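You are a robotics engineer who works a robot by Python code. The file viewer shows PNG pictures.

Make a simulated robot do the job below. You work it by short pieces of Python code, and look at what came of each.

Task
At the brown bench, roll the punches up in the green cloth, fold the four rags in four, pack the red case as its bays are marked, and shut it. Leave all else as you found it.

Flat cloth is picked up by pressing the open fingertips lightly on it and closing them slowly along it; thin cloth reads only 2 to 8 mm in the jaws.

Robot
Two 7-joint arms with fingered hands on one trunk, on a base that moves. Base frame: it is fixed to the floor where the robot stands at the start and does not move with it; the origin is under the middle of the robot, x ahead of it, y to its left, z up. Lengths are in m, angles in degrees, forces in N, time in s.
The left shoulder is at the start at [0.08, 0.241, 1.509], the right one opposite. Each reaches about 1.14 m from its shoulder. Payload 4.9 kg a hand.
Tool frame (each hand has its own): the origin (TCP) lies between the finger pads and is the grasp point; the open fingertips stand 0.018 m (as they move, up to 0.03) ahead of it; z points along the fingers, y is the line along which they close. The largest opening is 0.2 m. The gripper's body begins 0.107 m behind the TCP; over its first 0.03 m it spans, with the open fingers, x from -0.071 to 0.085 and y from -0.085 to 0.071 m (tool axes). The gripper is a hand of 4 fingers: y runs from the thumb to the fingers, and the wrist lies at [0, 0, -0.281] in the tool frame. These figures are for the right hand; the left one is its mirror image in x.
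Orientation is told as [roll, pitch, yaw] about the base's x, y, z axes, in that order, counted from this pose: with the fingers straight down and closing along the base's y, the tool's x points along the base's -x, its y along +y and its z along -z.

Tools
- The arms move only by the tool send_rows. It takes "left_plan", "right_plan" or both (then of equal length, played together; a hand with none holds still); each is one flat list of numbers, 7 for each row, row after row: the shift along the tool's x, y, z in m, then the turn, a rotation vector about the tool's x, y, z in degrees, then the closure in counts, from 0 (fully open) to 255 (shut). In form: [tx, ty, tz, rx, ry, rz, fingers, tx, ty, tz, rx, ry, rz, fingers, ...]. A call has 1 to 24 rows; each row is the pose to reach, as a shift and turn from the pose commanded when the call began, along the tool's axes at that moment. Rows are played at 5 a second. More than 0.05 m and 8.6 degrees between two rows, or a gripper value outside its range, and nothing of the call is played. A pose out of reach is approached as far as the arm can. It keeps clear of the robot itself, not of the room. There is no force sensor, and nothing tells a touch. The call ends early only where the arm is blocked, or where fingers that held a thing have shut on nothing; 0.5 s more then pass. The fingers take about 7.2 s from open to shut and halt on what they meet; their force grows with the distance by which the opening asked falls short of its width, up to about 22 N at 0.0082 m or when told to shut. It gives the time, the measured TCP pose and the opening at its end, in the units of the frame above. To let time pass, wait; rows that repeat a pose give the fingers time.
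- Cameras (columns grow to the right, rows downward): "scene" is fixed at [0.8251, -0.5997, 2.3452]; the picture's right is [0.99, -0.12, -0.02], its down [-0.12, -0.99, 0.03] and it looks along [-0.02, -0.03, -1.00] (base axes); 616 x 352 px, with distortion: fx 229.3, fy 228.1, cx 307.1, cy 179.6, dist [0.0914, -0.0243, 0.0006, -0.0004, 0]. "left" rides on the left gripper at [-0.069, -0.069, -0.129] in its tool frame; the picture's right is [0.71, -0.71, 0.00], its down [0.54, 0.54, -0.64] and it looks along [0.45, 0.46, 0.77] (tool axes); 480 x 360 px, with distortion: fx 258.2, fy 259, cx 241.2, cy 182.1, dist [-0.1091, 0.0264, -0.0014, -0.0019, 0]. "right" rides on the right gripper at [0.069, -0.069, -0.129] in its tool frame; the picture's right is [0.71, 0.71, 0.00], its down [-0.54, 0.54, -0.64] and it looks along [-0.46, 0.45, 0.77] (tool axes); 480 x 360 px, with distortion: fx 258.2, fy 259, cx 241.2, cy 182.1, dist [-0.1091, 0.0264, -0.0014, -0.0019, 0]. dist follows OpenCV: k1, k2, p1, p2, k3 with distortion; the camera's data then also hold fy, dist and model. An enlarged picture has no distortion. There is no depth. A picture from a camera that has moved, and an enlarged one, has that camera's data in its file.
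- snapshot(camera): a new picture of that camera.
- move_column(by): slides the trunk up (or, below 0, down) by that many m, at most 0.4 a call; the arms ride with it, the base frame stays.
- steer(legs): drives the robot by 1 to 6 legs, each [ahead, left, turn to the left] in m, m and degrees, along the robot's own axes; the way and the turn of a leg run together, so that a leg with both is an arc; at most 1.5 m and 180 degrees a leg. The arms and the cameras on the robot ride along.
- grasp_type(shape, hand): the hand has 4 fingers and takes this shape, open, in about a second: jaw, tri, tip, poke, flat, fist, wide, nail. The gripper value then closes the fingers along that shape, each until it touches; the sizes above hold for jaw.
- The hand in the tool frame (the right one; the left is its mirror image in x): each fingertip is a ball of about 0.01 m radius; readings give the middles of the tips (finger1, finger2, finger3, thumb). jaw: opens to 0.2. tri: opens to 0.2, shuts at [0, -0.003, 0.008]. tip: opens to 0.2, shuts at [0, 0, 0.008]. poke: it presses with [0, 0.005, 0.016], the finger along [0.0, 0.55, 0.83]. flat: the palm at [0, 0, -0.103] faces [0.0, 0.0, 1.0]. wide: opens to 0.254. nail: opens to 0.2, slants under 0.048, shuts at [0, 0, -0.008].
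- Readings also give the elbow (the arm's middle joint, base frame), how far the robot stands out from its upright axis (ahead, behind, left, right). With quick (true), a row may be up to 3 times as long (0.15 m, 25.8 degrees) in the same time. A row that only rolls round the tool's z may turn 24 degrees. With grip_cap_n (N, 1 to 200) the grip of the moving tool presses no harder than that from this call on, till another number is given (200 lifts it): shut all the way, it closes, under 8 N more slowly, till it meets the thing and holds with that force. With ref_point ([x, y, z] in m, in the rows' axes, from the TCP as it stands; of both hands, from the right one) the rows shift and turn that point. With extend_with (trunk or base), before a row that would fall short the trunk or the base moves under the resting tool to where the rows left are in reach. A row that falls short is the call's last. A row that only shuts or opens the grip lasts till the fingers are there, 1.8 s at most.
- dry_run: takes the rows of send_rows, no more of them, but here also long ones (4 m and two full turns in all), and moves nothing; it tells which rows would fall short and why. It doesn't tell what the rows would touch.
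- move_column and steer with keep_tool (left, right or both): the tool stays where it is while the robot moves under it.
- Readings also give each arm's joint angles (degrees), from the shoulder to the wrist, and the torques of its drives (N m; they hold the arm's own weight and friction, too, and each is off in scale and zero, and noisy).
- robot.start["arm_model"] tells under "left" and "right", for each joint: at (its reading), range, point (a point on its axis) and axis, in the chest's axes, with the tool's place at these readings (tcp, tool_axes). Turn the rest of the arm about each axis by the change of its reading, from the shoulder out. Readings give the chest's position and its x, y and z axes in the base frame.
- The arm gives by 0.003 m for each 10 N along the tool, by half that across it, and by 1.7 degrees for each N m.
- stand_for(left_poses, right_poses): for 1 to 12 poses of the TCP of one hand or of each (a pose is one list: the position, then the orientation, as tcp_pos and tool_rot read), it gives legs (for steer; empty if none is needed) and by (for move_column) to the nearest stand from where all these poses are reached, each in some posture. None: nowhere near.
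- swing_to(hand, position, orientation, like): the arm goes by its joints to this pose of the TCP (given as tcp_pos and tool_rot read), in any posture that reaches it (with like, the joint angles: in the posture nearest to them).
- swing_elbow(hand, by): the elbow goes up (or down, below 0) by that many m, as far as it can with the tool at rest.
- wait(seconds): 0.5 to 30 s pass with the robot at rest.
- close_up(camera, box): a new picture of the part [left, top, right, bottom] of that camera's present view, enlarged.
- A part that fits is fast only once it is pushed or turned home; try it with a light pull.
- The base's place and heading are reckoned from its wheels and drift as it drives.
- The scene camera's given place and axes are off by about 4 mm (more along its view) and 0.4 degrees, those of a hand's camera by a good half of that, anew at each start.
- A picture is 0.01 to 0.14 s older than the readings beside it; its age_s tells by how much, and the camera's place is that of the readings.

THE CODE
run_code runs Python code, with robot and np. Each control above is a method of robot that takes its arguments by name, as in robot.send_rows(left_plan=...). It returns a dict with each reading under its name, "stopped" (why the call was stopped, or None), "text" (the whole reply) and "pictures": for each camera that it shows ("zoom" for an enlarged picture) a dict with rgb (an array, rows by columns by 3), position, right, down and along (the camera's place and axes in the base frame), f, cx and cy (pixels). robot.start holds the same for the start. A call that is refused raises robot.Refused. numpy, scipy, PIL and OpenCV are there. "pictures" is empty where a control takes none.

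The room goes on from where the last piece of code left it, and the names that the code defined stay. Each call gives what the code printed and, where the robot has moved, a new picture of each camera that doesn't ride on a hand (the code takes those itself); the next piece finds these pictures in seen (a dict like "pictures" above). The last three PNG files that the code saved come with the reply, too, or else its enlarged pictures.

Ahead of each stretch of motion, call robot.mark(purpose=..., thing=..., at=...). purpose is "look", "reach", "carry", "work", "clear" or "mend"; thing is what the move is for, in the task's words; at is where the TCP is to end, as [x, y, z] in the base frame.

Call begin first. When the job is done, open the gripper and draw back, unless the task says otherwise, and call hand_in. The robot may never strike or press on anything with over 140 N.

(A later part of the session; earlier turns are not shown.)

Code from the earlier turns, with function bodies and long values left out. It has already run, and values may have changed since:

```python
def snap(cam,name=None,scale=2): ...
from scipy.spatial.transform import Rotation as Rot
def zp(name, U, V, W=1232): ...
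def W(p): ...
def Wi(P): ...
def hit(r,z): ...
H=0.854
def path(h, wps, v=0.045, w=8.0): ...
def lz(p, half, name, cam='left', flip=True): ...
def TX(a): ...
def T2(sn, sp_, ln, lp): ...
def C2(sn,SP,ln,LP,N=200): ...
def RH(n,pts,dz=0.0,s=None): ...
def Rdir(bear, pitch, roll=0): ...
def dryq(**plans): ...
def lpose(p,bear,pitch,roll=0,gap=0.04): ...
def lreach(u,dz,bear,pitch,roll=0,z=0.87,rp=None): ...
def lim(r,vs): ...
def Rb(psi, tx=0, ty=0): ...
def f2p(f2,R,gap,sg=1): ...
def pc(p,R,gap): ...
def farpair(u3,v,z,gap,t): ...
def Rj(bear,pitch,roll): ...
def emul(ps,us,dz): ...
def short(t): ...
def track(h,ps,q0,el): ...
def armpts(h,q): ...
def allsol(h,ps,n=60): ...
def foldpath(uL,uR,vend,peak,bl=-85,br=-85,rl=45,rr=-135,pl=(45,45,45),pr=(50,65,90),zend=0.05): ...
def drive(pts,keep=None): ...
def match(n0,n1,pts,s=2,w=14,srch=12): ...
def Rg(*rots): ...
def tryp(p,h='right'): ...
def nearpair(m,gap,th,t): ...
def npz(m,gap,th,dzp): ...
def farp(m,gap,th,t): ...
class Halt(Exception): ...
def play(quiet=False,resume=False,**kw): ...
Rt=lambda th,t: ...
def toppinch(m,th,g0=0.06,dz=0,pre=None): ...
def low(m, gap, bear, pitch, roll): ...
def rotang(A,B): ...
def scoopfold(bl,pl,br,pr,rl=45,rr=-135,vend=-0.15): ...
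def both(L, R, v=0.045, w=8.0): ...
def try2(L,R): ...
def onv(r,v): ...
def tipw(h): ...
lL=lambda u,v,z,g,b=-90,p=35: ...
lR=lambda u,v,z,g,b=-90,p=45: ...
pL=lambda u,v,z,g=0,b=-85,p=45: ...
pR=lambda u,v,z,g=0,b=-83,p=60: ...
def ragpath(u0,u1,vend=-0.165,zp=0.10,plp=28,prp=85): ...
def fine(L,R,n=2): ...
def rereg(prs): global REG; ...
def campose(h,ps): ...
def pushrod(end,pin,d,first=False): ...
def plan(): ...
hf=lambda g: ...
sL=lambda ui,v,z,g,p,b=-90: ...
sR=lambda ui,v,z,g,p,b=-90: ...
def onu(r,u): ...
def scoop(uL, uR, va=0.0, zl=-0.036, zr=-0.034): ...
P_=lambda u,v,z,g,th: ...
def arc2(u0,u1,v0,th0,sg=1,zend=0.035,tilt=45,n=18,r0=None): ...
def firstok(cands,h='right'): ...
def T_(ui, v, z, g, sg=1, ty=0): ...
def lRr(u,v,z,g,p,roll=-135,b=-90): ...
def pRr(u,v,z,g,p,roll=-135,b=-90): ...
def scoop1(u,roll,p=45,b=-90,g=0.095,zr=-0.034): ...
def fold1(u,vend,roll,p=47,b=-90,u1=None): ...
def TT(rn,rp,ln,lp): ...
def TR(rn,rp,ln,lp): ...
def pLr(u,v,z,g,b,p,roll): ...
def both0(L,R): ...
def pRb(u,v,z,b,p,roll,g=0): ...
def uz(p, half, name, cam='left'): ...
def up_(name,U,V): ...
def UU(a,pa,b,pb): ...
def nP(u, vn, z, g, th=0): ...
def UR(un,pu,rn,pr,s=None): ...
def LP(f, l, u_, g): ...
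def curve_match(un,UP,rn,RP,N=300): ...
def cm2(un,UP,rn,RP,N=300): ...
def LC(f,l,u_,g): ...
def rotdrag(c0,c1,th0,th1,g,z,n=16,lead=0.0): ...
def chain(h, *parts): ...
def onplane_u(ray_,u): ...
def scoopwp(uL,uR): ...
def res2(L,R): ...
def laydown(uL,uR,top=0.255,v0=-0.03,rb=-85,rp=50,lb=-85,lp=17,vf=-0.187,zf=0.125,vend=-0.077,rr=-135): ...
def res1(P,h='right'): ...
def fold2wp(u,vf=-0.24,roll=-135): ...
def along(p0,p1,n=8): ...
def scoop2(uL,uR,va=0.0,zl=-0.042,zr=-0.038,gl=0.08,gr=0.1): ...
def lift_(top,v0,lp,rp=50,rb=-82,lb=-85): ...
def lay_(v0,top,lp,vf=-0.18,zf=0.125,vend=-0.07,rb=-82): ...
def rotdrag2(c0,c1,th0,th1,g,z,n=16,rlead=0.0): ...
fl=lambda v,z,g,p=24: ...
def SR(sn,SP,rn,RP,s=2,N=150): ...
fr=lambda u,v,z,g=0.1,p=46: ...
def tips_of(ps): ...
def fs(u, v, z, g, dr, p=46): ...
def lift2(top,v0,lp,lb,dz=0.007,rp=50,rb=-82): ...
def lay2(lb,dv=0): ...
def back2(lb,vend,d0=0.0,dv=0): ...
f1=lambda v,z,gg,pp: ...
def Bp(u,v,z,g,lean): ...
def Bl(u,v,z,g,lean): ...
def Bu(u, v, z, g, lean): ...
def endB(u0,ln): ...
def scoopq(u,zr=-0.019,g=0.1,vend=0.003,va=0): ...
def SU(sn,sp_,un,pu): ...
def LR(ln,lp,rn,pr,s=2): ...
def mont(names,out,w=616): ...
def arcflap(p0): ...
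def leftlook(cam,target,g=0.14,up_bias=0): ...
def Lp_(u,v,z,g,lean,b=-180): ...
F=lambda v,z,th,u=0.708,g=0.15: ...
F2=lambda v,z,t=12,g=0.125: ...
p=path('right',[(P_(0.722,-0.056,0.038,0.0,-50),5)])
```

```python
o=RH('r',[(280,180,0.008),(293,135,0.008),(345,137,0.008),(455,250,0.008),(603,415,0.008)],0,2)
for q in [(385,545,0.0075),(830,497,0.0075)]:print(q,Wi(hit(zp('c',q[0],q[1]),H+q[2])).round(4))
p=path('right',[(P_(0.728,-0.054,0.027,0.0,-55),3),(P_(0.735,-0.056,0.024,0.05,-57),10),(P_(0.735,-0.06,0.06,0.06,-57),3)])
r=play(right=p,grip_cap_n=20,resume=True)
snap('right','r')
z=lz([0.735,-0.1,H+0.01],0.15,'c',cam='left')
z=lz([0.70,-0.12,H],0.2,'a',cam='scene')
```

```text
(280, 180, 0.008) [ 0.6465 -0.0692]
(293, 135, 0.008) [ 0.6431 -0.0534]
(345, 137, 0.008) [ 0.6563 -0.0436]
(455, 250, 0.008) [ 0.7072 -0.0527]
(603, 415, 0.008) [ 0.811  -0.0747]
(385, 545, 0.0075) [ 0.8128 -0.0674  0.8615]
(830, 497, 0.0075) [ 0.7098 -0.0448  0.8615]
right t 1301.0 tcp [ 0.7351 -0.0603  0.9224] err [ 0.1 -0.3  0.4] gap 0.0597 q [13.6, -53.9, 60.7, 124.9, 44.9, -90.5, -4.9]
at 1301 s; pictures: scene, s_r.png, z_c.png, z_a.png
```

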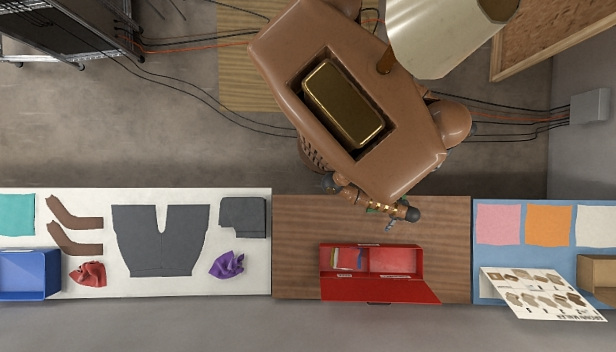

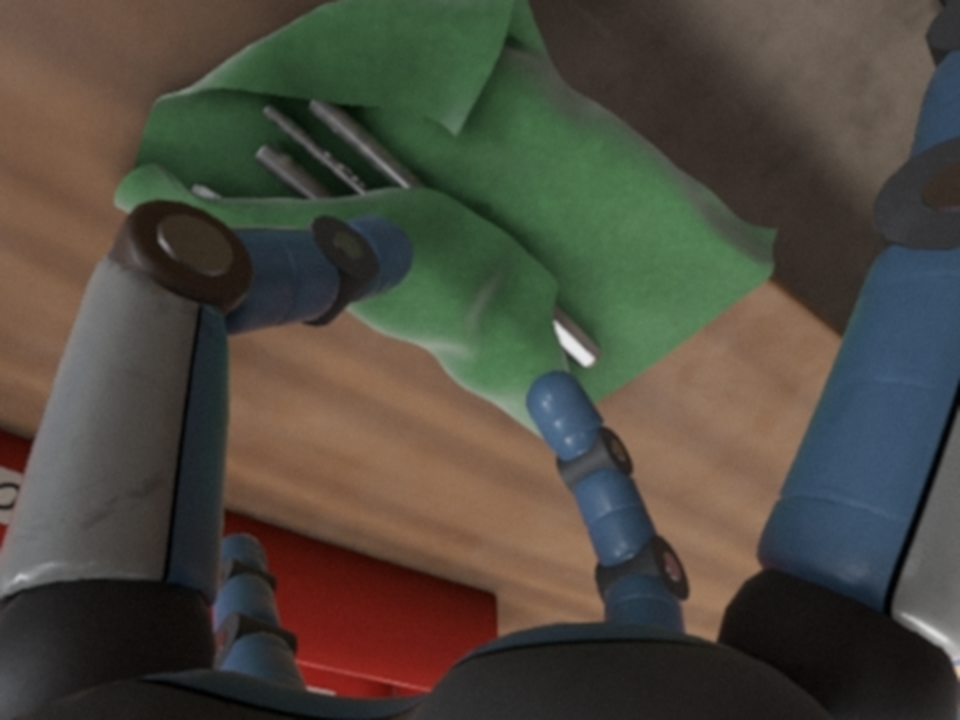

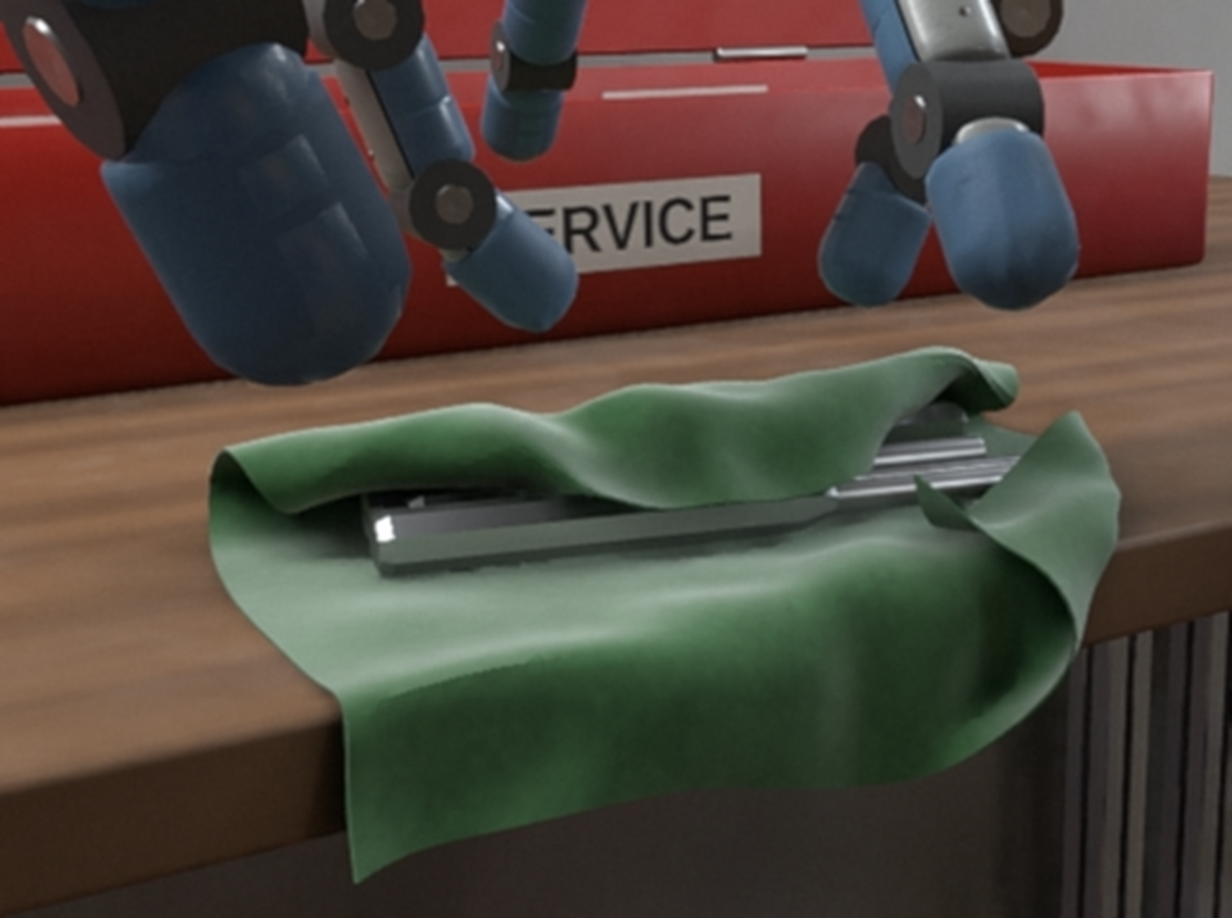

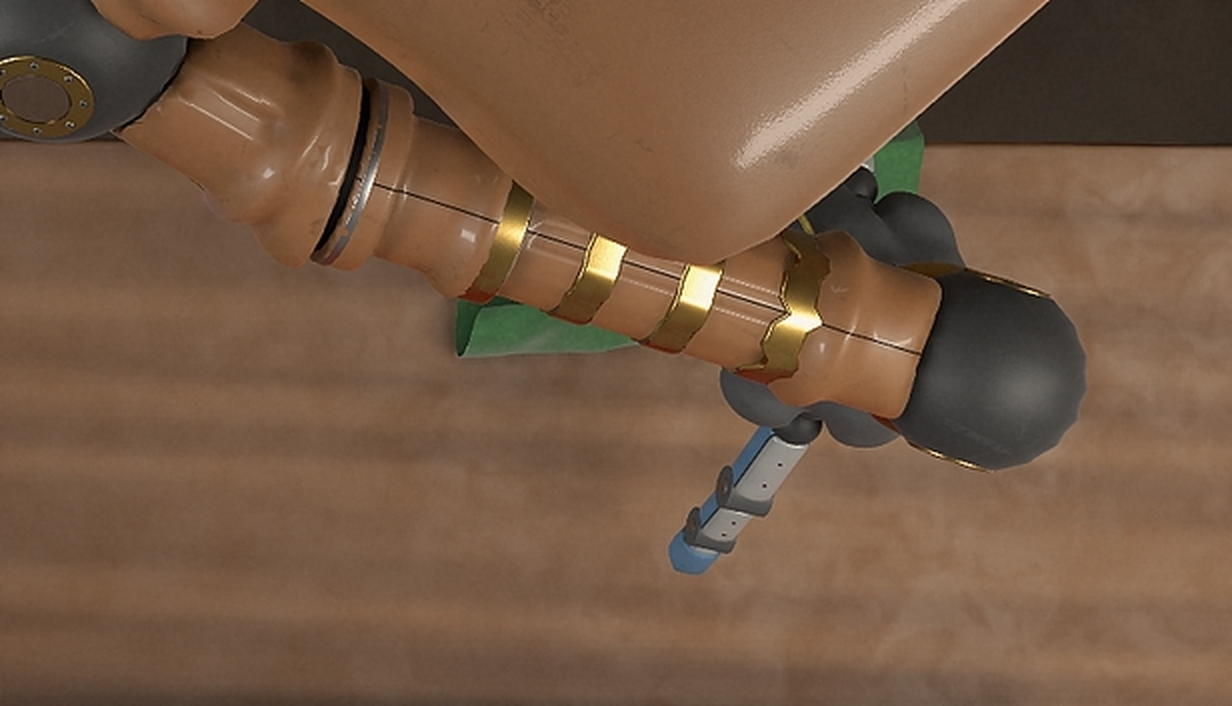

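```python
X1=LR('c',(918,478),'r',(458,135));X2=LR('c',(1075,412),'r',(158,98));X3=LR('c',(1078,650),'r',(525,3))
zr_=lz([0.68,-0.02,H+0.005],0.06,'b',cam='right',flip=False)
z=lz([0.68,-0.02,H+0.005],0.06,'c',cam='left')
```

```text
[ 0.7018 -0.0236  0.0154] 0.0011
[ 0.6094 -0.0686  0.0115] 0.0006
[ 0.6987  0.0227 -0.0141] 0.0046
at 1301 s; pictures: z_b.png, z_c.png
```

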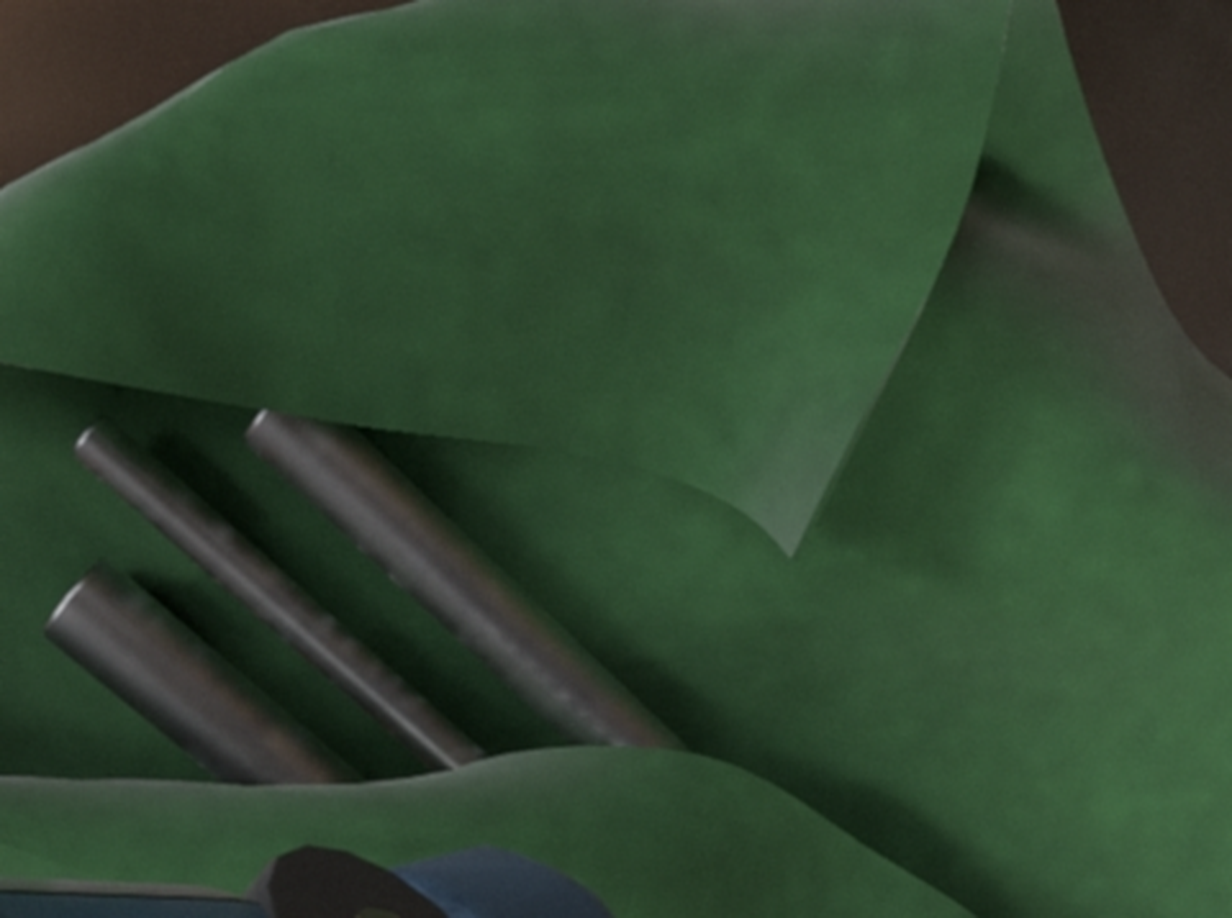

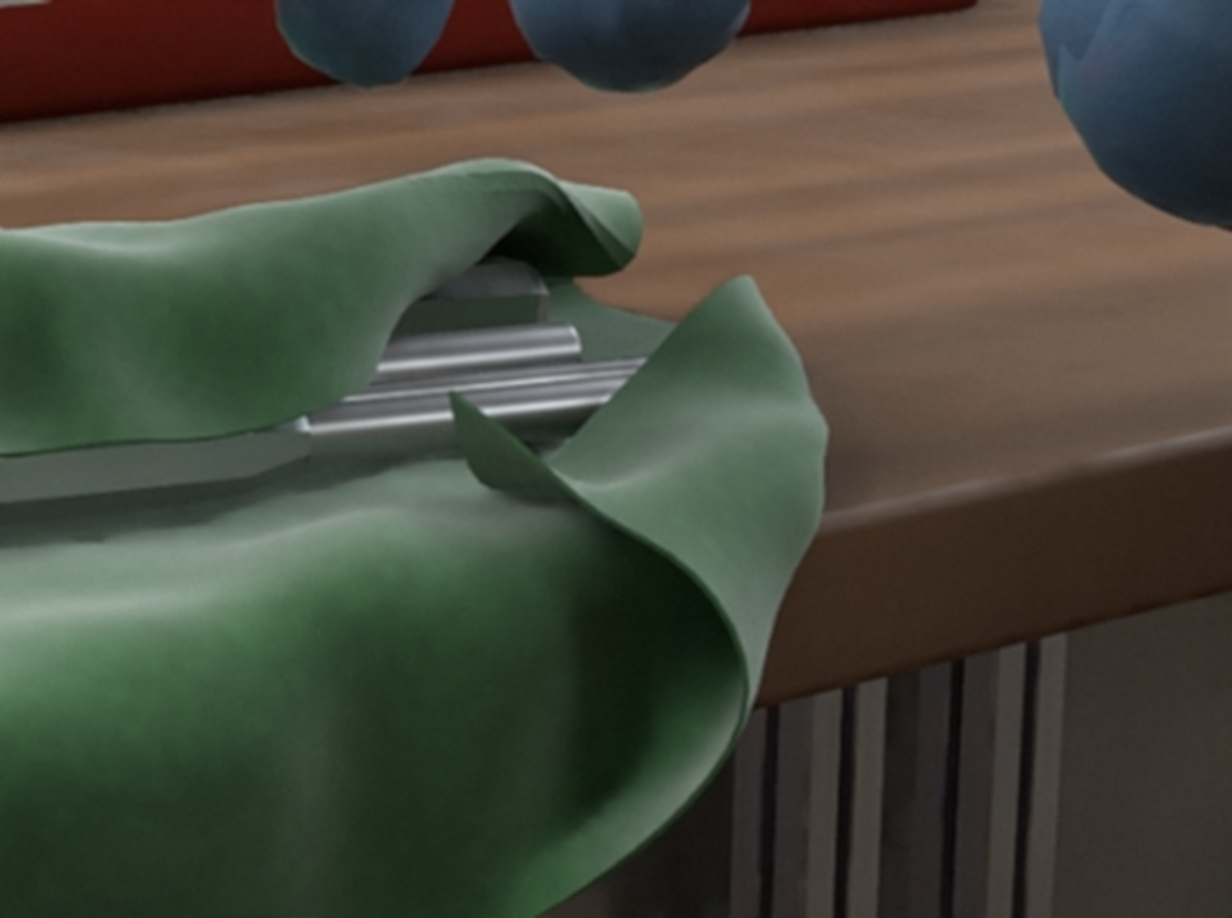

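```python
def TP(u,v,z,g,yaw=-20,tn=0,tu=0):
    # two-finger pinch closing along the direction yaw; tn: wrist towards the robot; tu: wrist towards +u
    R0=Rt(yaw-45,0);Rb=lambda ax,a:Rot.from_rotvec(np.radians(a)*(W(np.array(ax,float))-W(np.zeros(3)))).as_matrix()
    y=np.radians(yaw);e1=[np.cos(y),np.sin(y),0];e2=[-np.sin(y),np.cos(y),0]
    return pc([u,v,H+z],Rb(e2,tu)@Rb(e1,-tn)@R0,g)
f2=np.array([0.716,-0.025]);e=np.array([np.cos(np.radians(-20)),np.sin(np.radians(-20))])
def PF(g,z):
    c=f2-e*(g/2+0.008);return TP(c[0],c[1],z,g,-20,8)
t=PF(0.04,0.005);print(Wi(t[0]-0.281*t[1][:,2]).round(3),Wi(t[0]+t[1]@[0,0.028,0.008]).round(3),Wi(t[0]+t[1]@[-0.14,0,-0.01]).round(3),Wi(t[0]+t[1]@[0.14,0,-0.01]).round(3))
down=[(PF(0.04,0.035),4),(PF(0.04,0.0045),5),(PF(0.016,0.004),6),(PF(0,0.0045),6),(PF(0,0.02),4)]
out=[TP(0.68,-0.005,0.045,0,-20,8,10),TP(0.64,0.012,0.04,0,-20,8,22),TP(0.612,0.022,0.025,0,-20,8,28)]
ok=tryp(path('right',[d[0] for d in down]+out));print(ok)
if ok:
    robot.mark(purpose='mend',thing='green cloth: lay its folded corner out',at=list(out[-1][0]))
    play(right=path('right',down),grip_cap_n=10,resume=True);print(tipw('right'))
    snap('right','r')
    z=lz([0.70,-0.03,H+0.01],0.12,'c',cam='left')
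```

```text
[0.703 0.022 1.145] [ 0.716 -0.025  0.859] [ 0.643 -0.143  0.896] [0.738 0.117 0.857]
True
right t 1308.1 tcp [ 0.7087 -0.0217  0.8816] err [-0.2 -0.4 -0.3] gap 0.0126 q [13.1, -60.5, 45.7, 128.6, 31.3, -82.1, 15.5]
[[ 0.7547  0.1061  0.013 ]
 [ 0.7204 -0.0263  0.0211]
 [ 0.663  -0.1481  0.0518]
 [ 0.6949 -0.0181  0.0211]]
at 1308 s; pictures: scene, s_r.png, z_c.png
```

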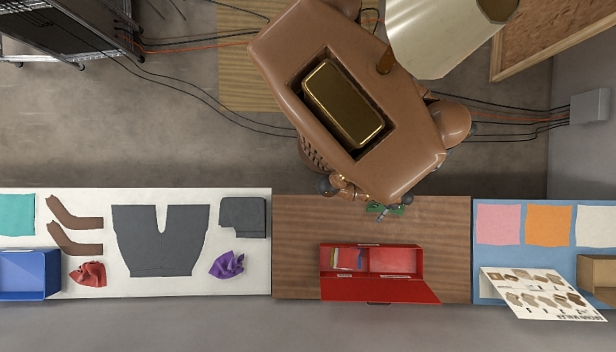

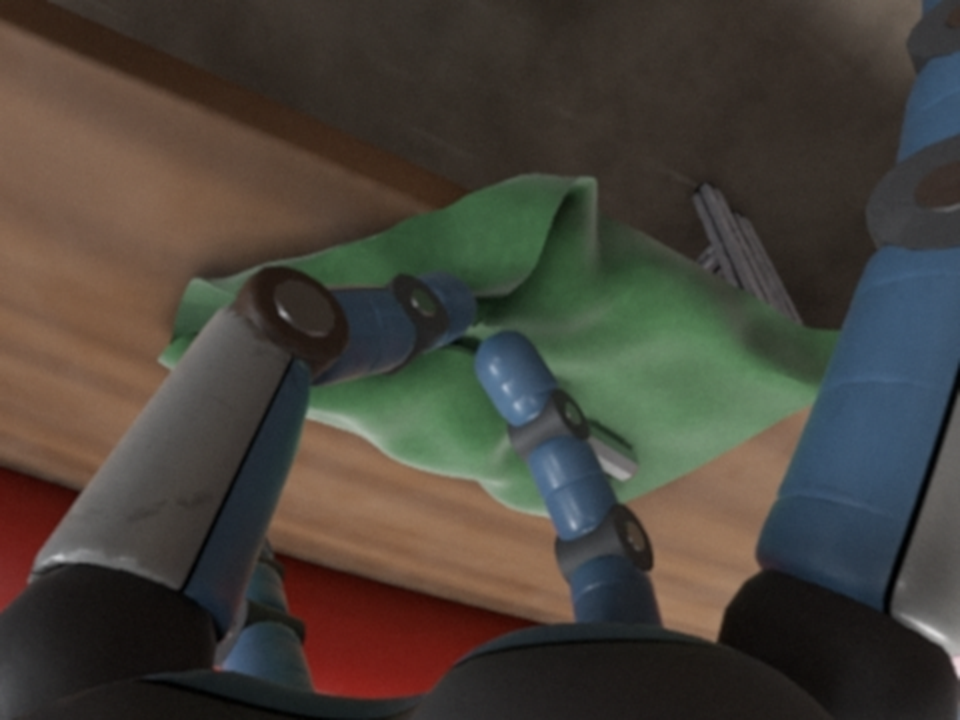

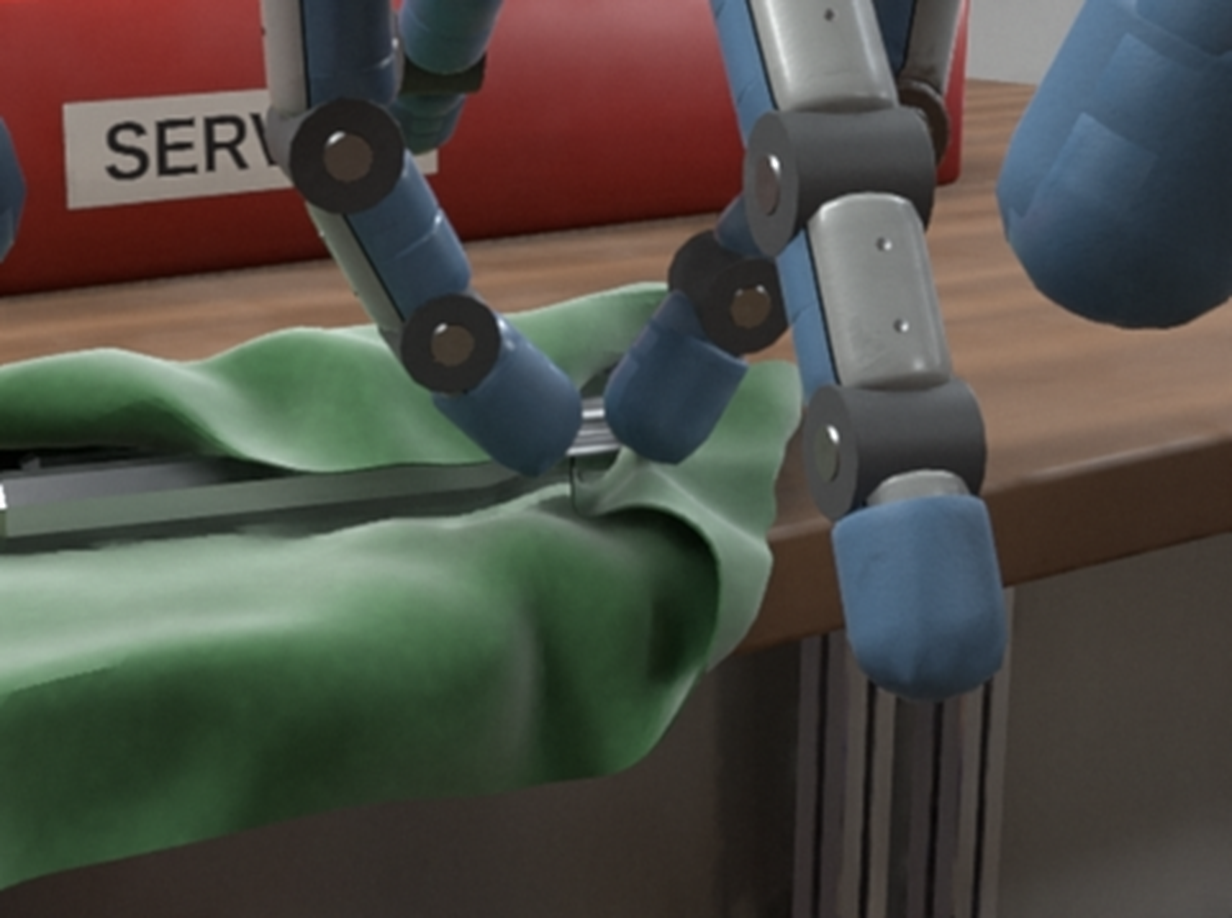

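```python
f2=np.array([0.724,-0.028])
down=[(PF(0.045,0.022),7),(PF(0.045,0.0035),4),(PF(0.016,0.003),7),(PF(0,0.003),7),(PF(0,0.004),2)]
play(right=path('right',down),grip_cap_n=20,resume=True);print(tipw('right'))
snap('right','r')
z=lz([0.70,-0.03,H+0.01],0.08,'c',cam='left')
```

```text
right t 1314.7 tcp [ 0.7167 -0.0242  0.8663] err [-0.2  0.1  0.4] gap 0.0159 q [13.6, -57.5, 45.9, 126.2, 29.9, -82.6, 13.6]
[[ 0.7541  0.0823 -0.0089]
 [ 0.7238 -0.0277  0.0099]
 [ 0.6774 -0.1341  0.0226]
 [ 0.7061 -0.0216  0.0083]]
at 1315 s; pictures: scene, s_r.png, z_c.png
```

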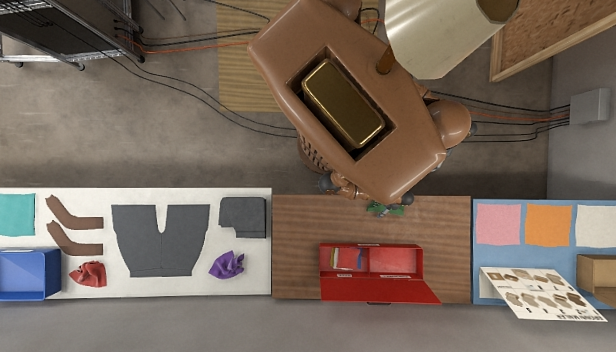

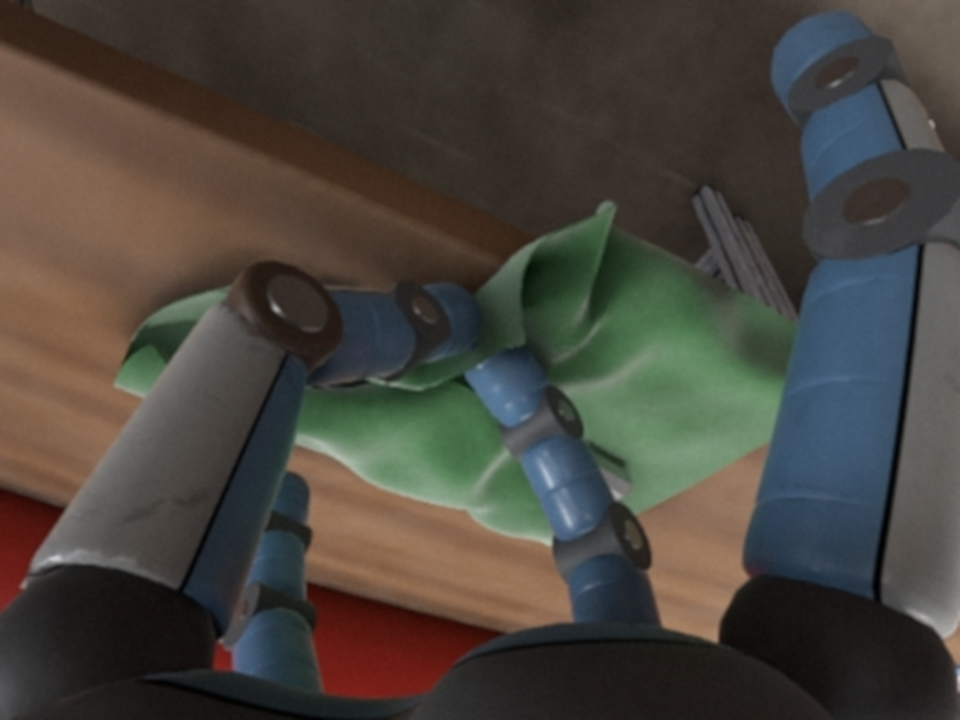

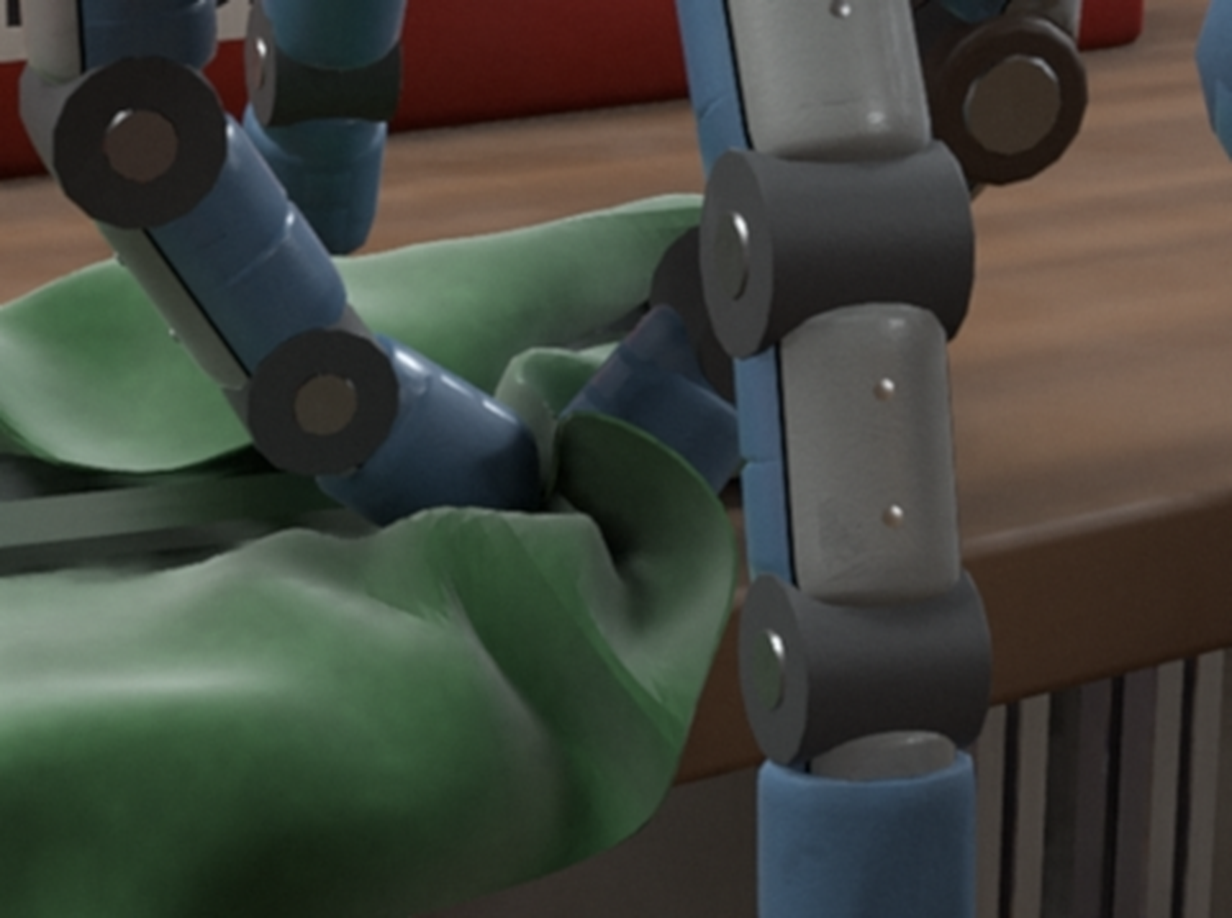

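```python
play(right=path('right',[(TP(0.712,-0.018,0.028,0,-20,8),4),(TP(0.68,-0.002,0.045,0,-20,8,10),4)]),grip_cap_n=20,resume=True)
snap('right','r')
z=lz([0.70,-0.03,H+0.01],0.13,'c',cam='left')
```

```text
right t 1316.9 tcp [ 0.6817 -0.0017  0.907 ] err [-0.  -0.3  0.2] gap 0.0111 q [13.8, -56.8, 48.6, 130.7, 33.4, -97.8, 12.7]
at 1317 s; pictures: scene, s_r.png, z_c.png
```

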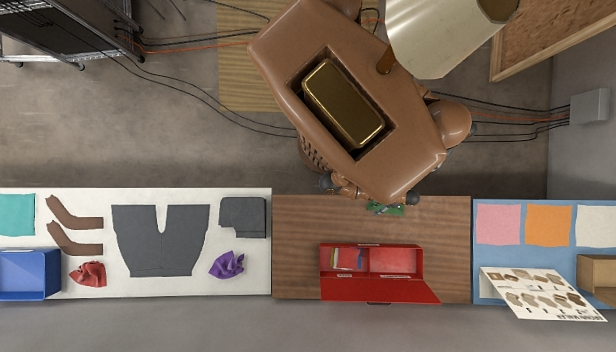

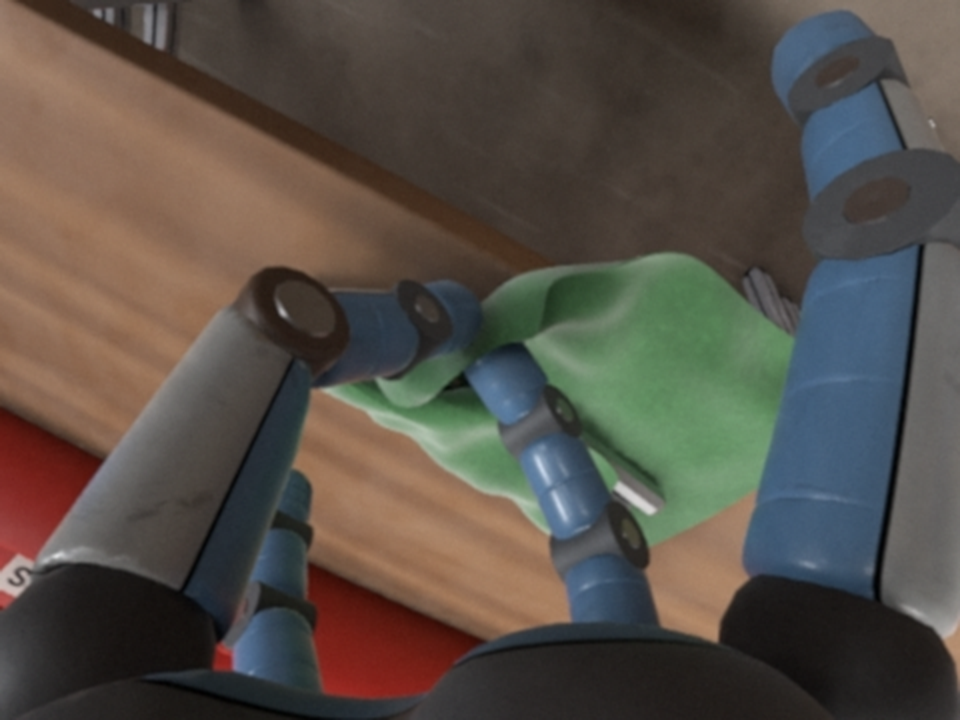

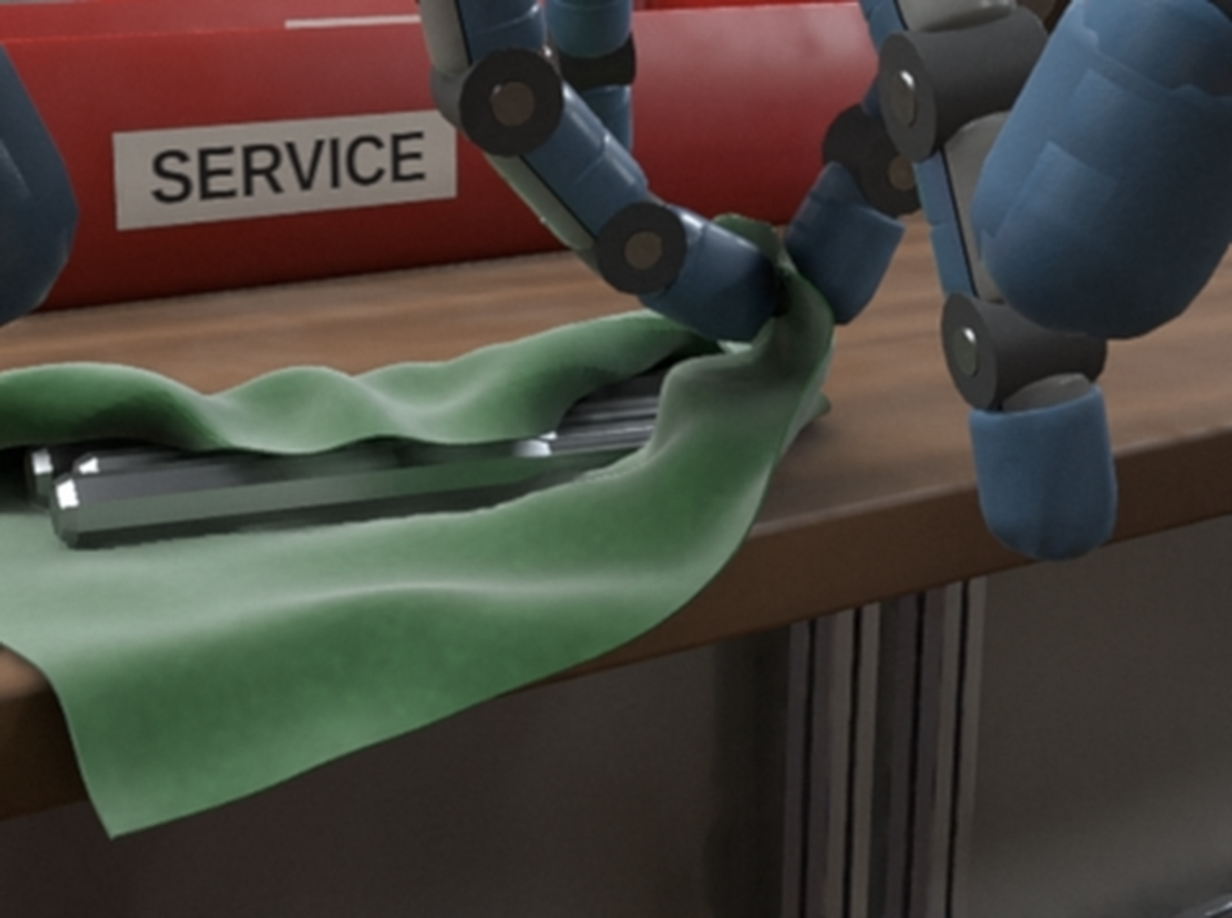

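```python
import inspect
snap('left','l.png');snap('right','r.png')
lz([0.72,-0.05,H+0.01],0.16,'lz.png')
```

```text
at 1317 s; pictures: s_l.png.png, s_r.png.png, z_lz.png.png
```

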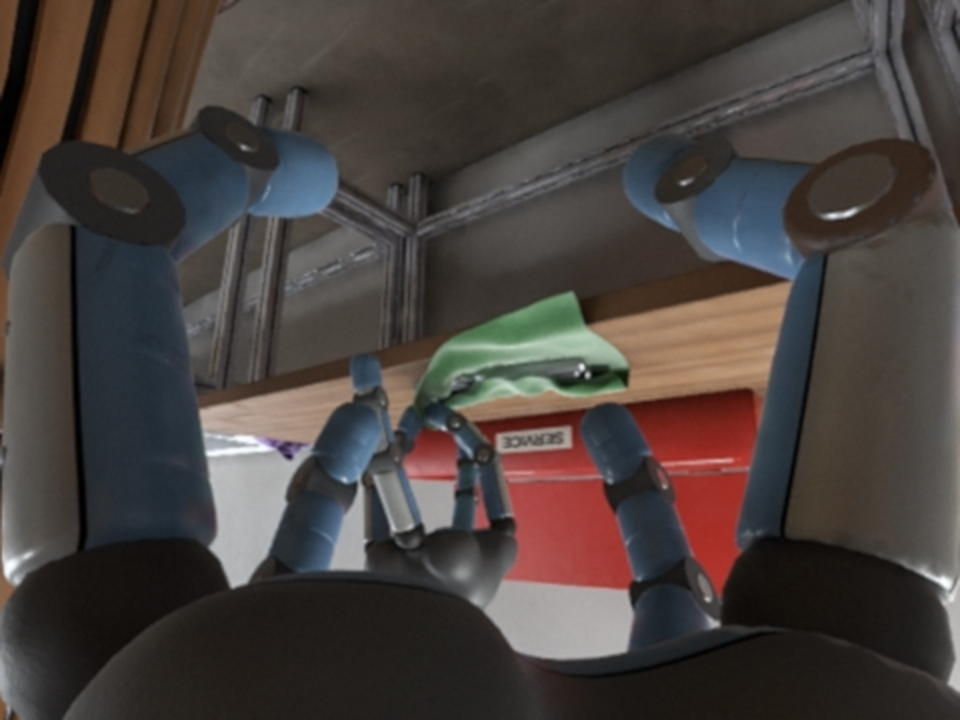

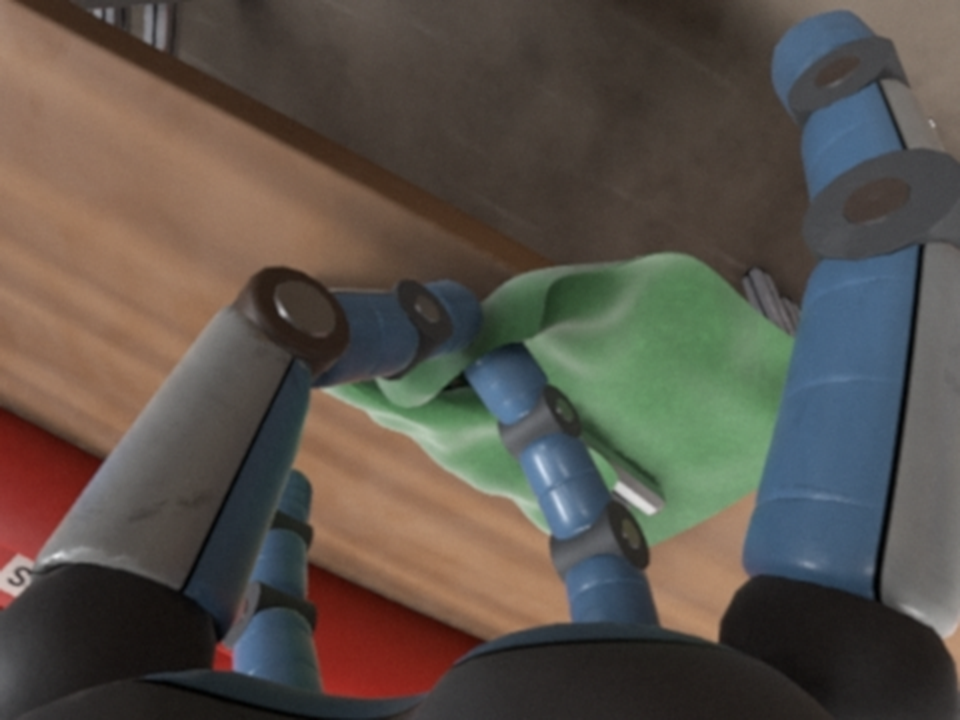

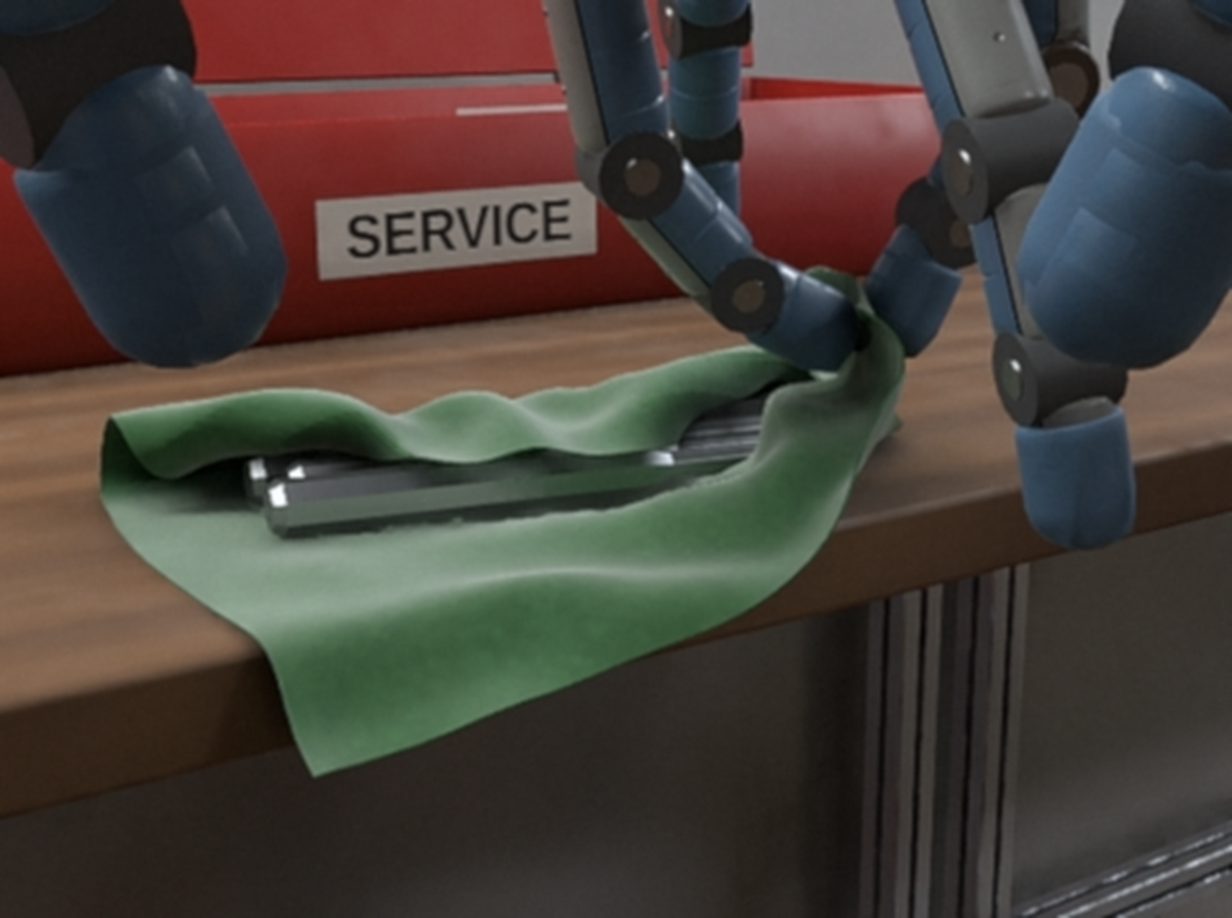

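```python
robot.mark(purpose='mend',thing='green cloth: unfold the turned-in corner',at=W([0.612,0.022,H+0.025]).tolist())
p=firstok([[TP(0.64,0.012,0.04,0,-20,8,22),TP(0.62,0.02,0.03,0,-20,8,26)]])
play(right=p,resume=True)
snap('right','r');lz([0.70,-0.04,H+0.01],0.16,'lz')
```

```text
cand 0 3
right t 1318.4 tcp [0.6236 0.0198 0.8914] err [-0.1 -0.1  0.3] gap 0.0096 q [9.8, -56.6, 46.4, 125.3, 36.5, -108.3, 13.7]
at 1319 s; pictures: scene, s_r.png, z_lz.png
```

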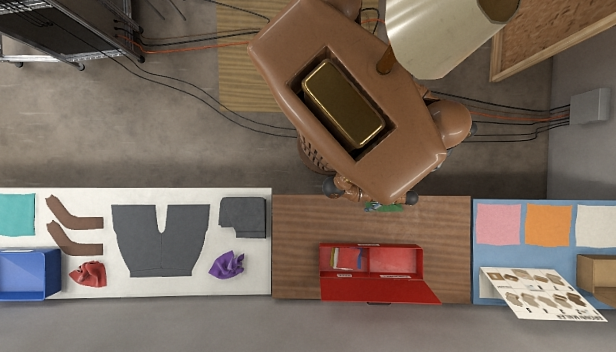

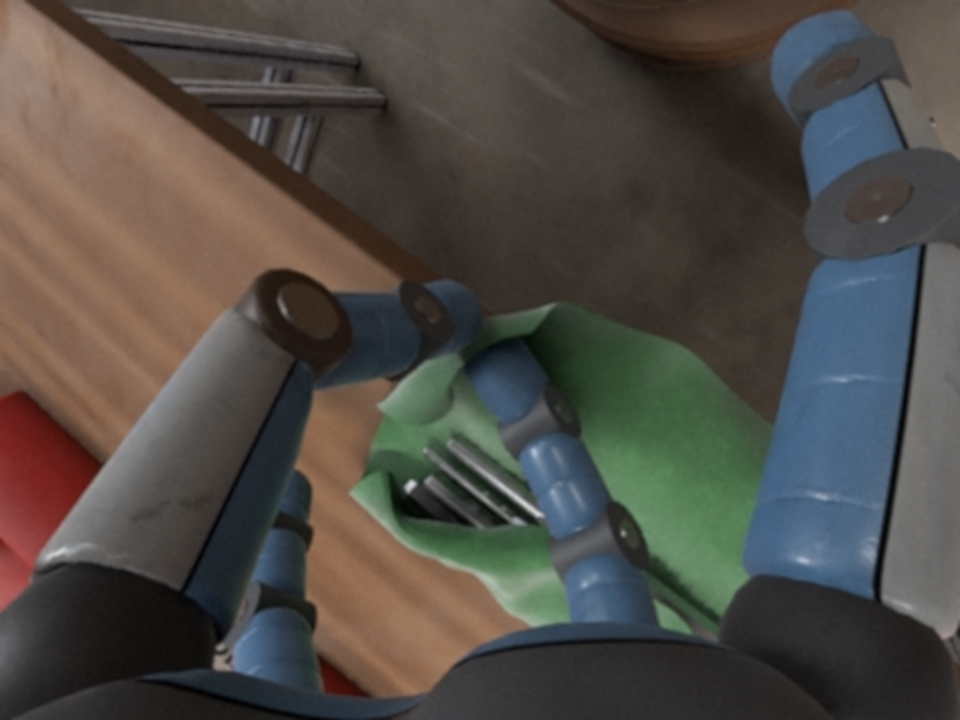

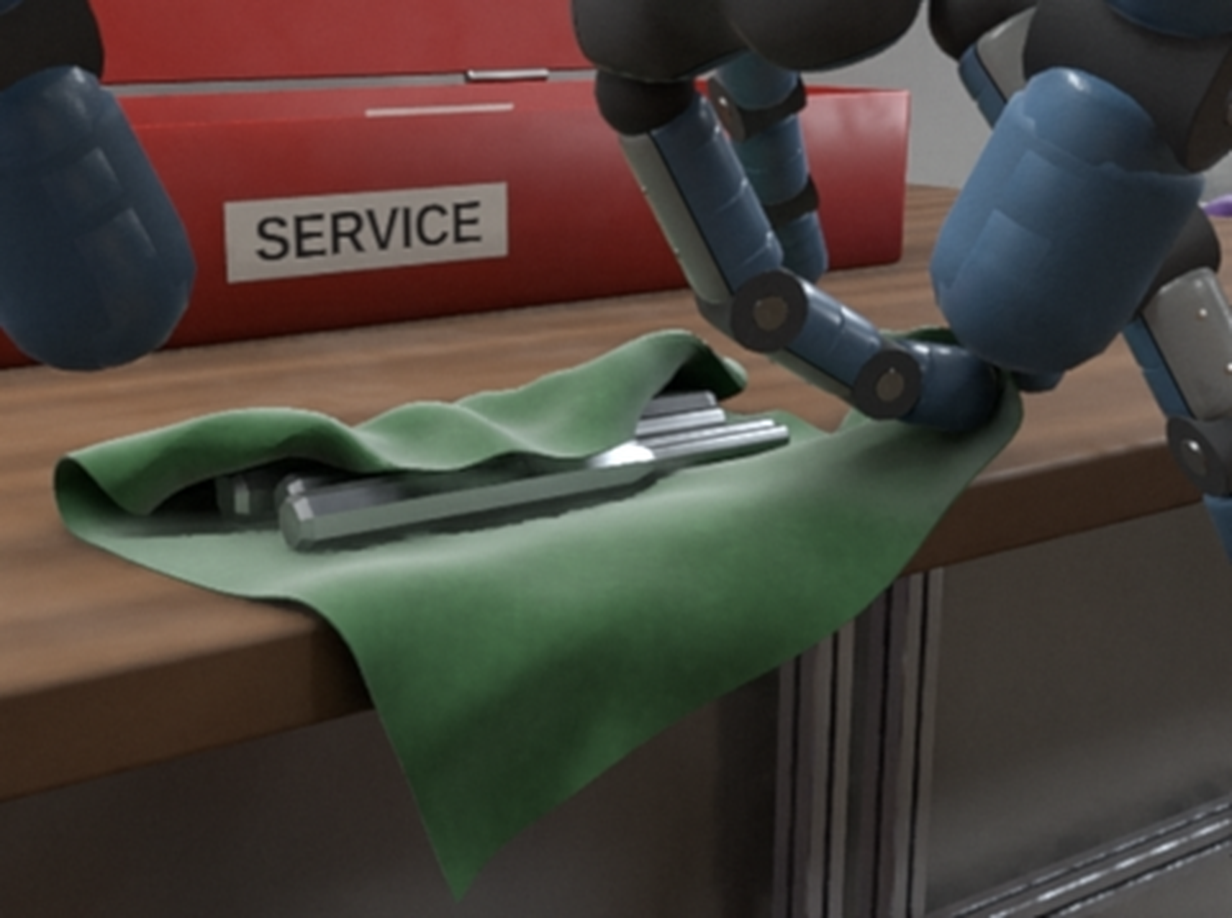

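```python
print(RH('lz',[(295,525),(785,433),(240,497),(70,500),(460,895),(640,455)],0.008,1))
print(tipw('right'))
```

```text
(295, 525) [0.8946 0.2382]
(785, 433) [0.7525 0.2934]
(240, 497) [0.8989 0.2221]
(70, 500) [0.9345 0.1975]
(460, 895) [0.9272 0.3097]
(640, 455) [0.7979 0.2736]
[array([0.8946, 0.2382, 0.862 ]), array([0.7525, 0.2934, 0.862 ]), array([0.8989, 0.2221, 0.862 ]), array([0.9345, 0.1975, 0.862 ]), array([0.9272, 0.3097, 0.862 ]), array([0.7979, 0.2736, 0.862 ])]
[[ 0.6526  0.128   0.0175]
 [ 0.6281  0.0167  0.0298]
 [ 0.5884 -0.0895  0.046 ]
 [ 0.6118  0.024   0.0365]]
at 1319 s; pictures: none, as the robot has not moved
```

```python
for p in [(295,525),(785,433),(240,497),(70,500),(640,455)]:
    print(p,Wi(hit(zp('lz',*p),H+0.009)).round(4))
RH('r',[(452,441),(428,450),(430,481),(410,487),(352,490),(380,407)],0.009,2)
LR('lz',(785,433),'r',(452,441))
```

```text
(295, 525) [ 0.7965 -0.0357  0.863 ]
(785, 433) [ 0.6382 -0.0389  0.863 ]
(240, 497) [ 0.7951 -0.0666  0.863 ]
(70, 500) [ 0.8302 -0.0889  0.863 ]
(640, 455) [ 0.6877 -0.0424  0.863 ]
(452, 441) [ 0.6319 -0.0471]
(428, 450) [ 0.6254 -0.0603]
(430, 481) [ 0.6341 -0.0753]
(410, 487) [ 0.628  -0.0873]
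(352, 490) [ 0.6039 -0.1174]
(380, 407) [ 0.5966 -0.0577]
[ 0.6313 -0.0475  0.0071] 0.0011
at 1319 s; pictures: none, as the robot has not moved
```

```python
p=firstok([[TP(0.624,0.024,0.012,0,-20,8,26),(TP(0.624,0.024,0.010,0.04,-20,8,26),5)]])
play(right=p,resume=True)
snap('right','r');lz([0.70,-0.02,H+0.0],0.16,'lz')
```

```text
cand 0 6
right t 1321.2 tcp [0.6277 0.0241 0.8711] err [ 0.1  0.2 -0. ] gap 0.0408 q [9.3, -55.3, 44.9, 122.9, 35.1, -106.7, 13.9]
at 1321 s; pictures: scene, s_r.png, z_lz.png
```

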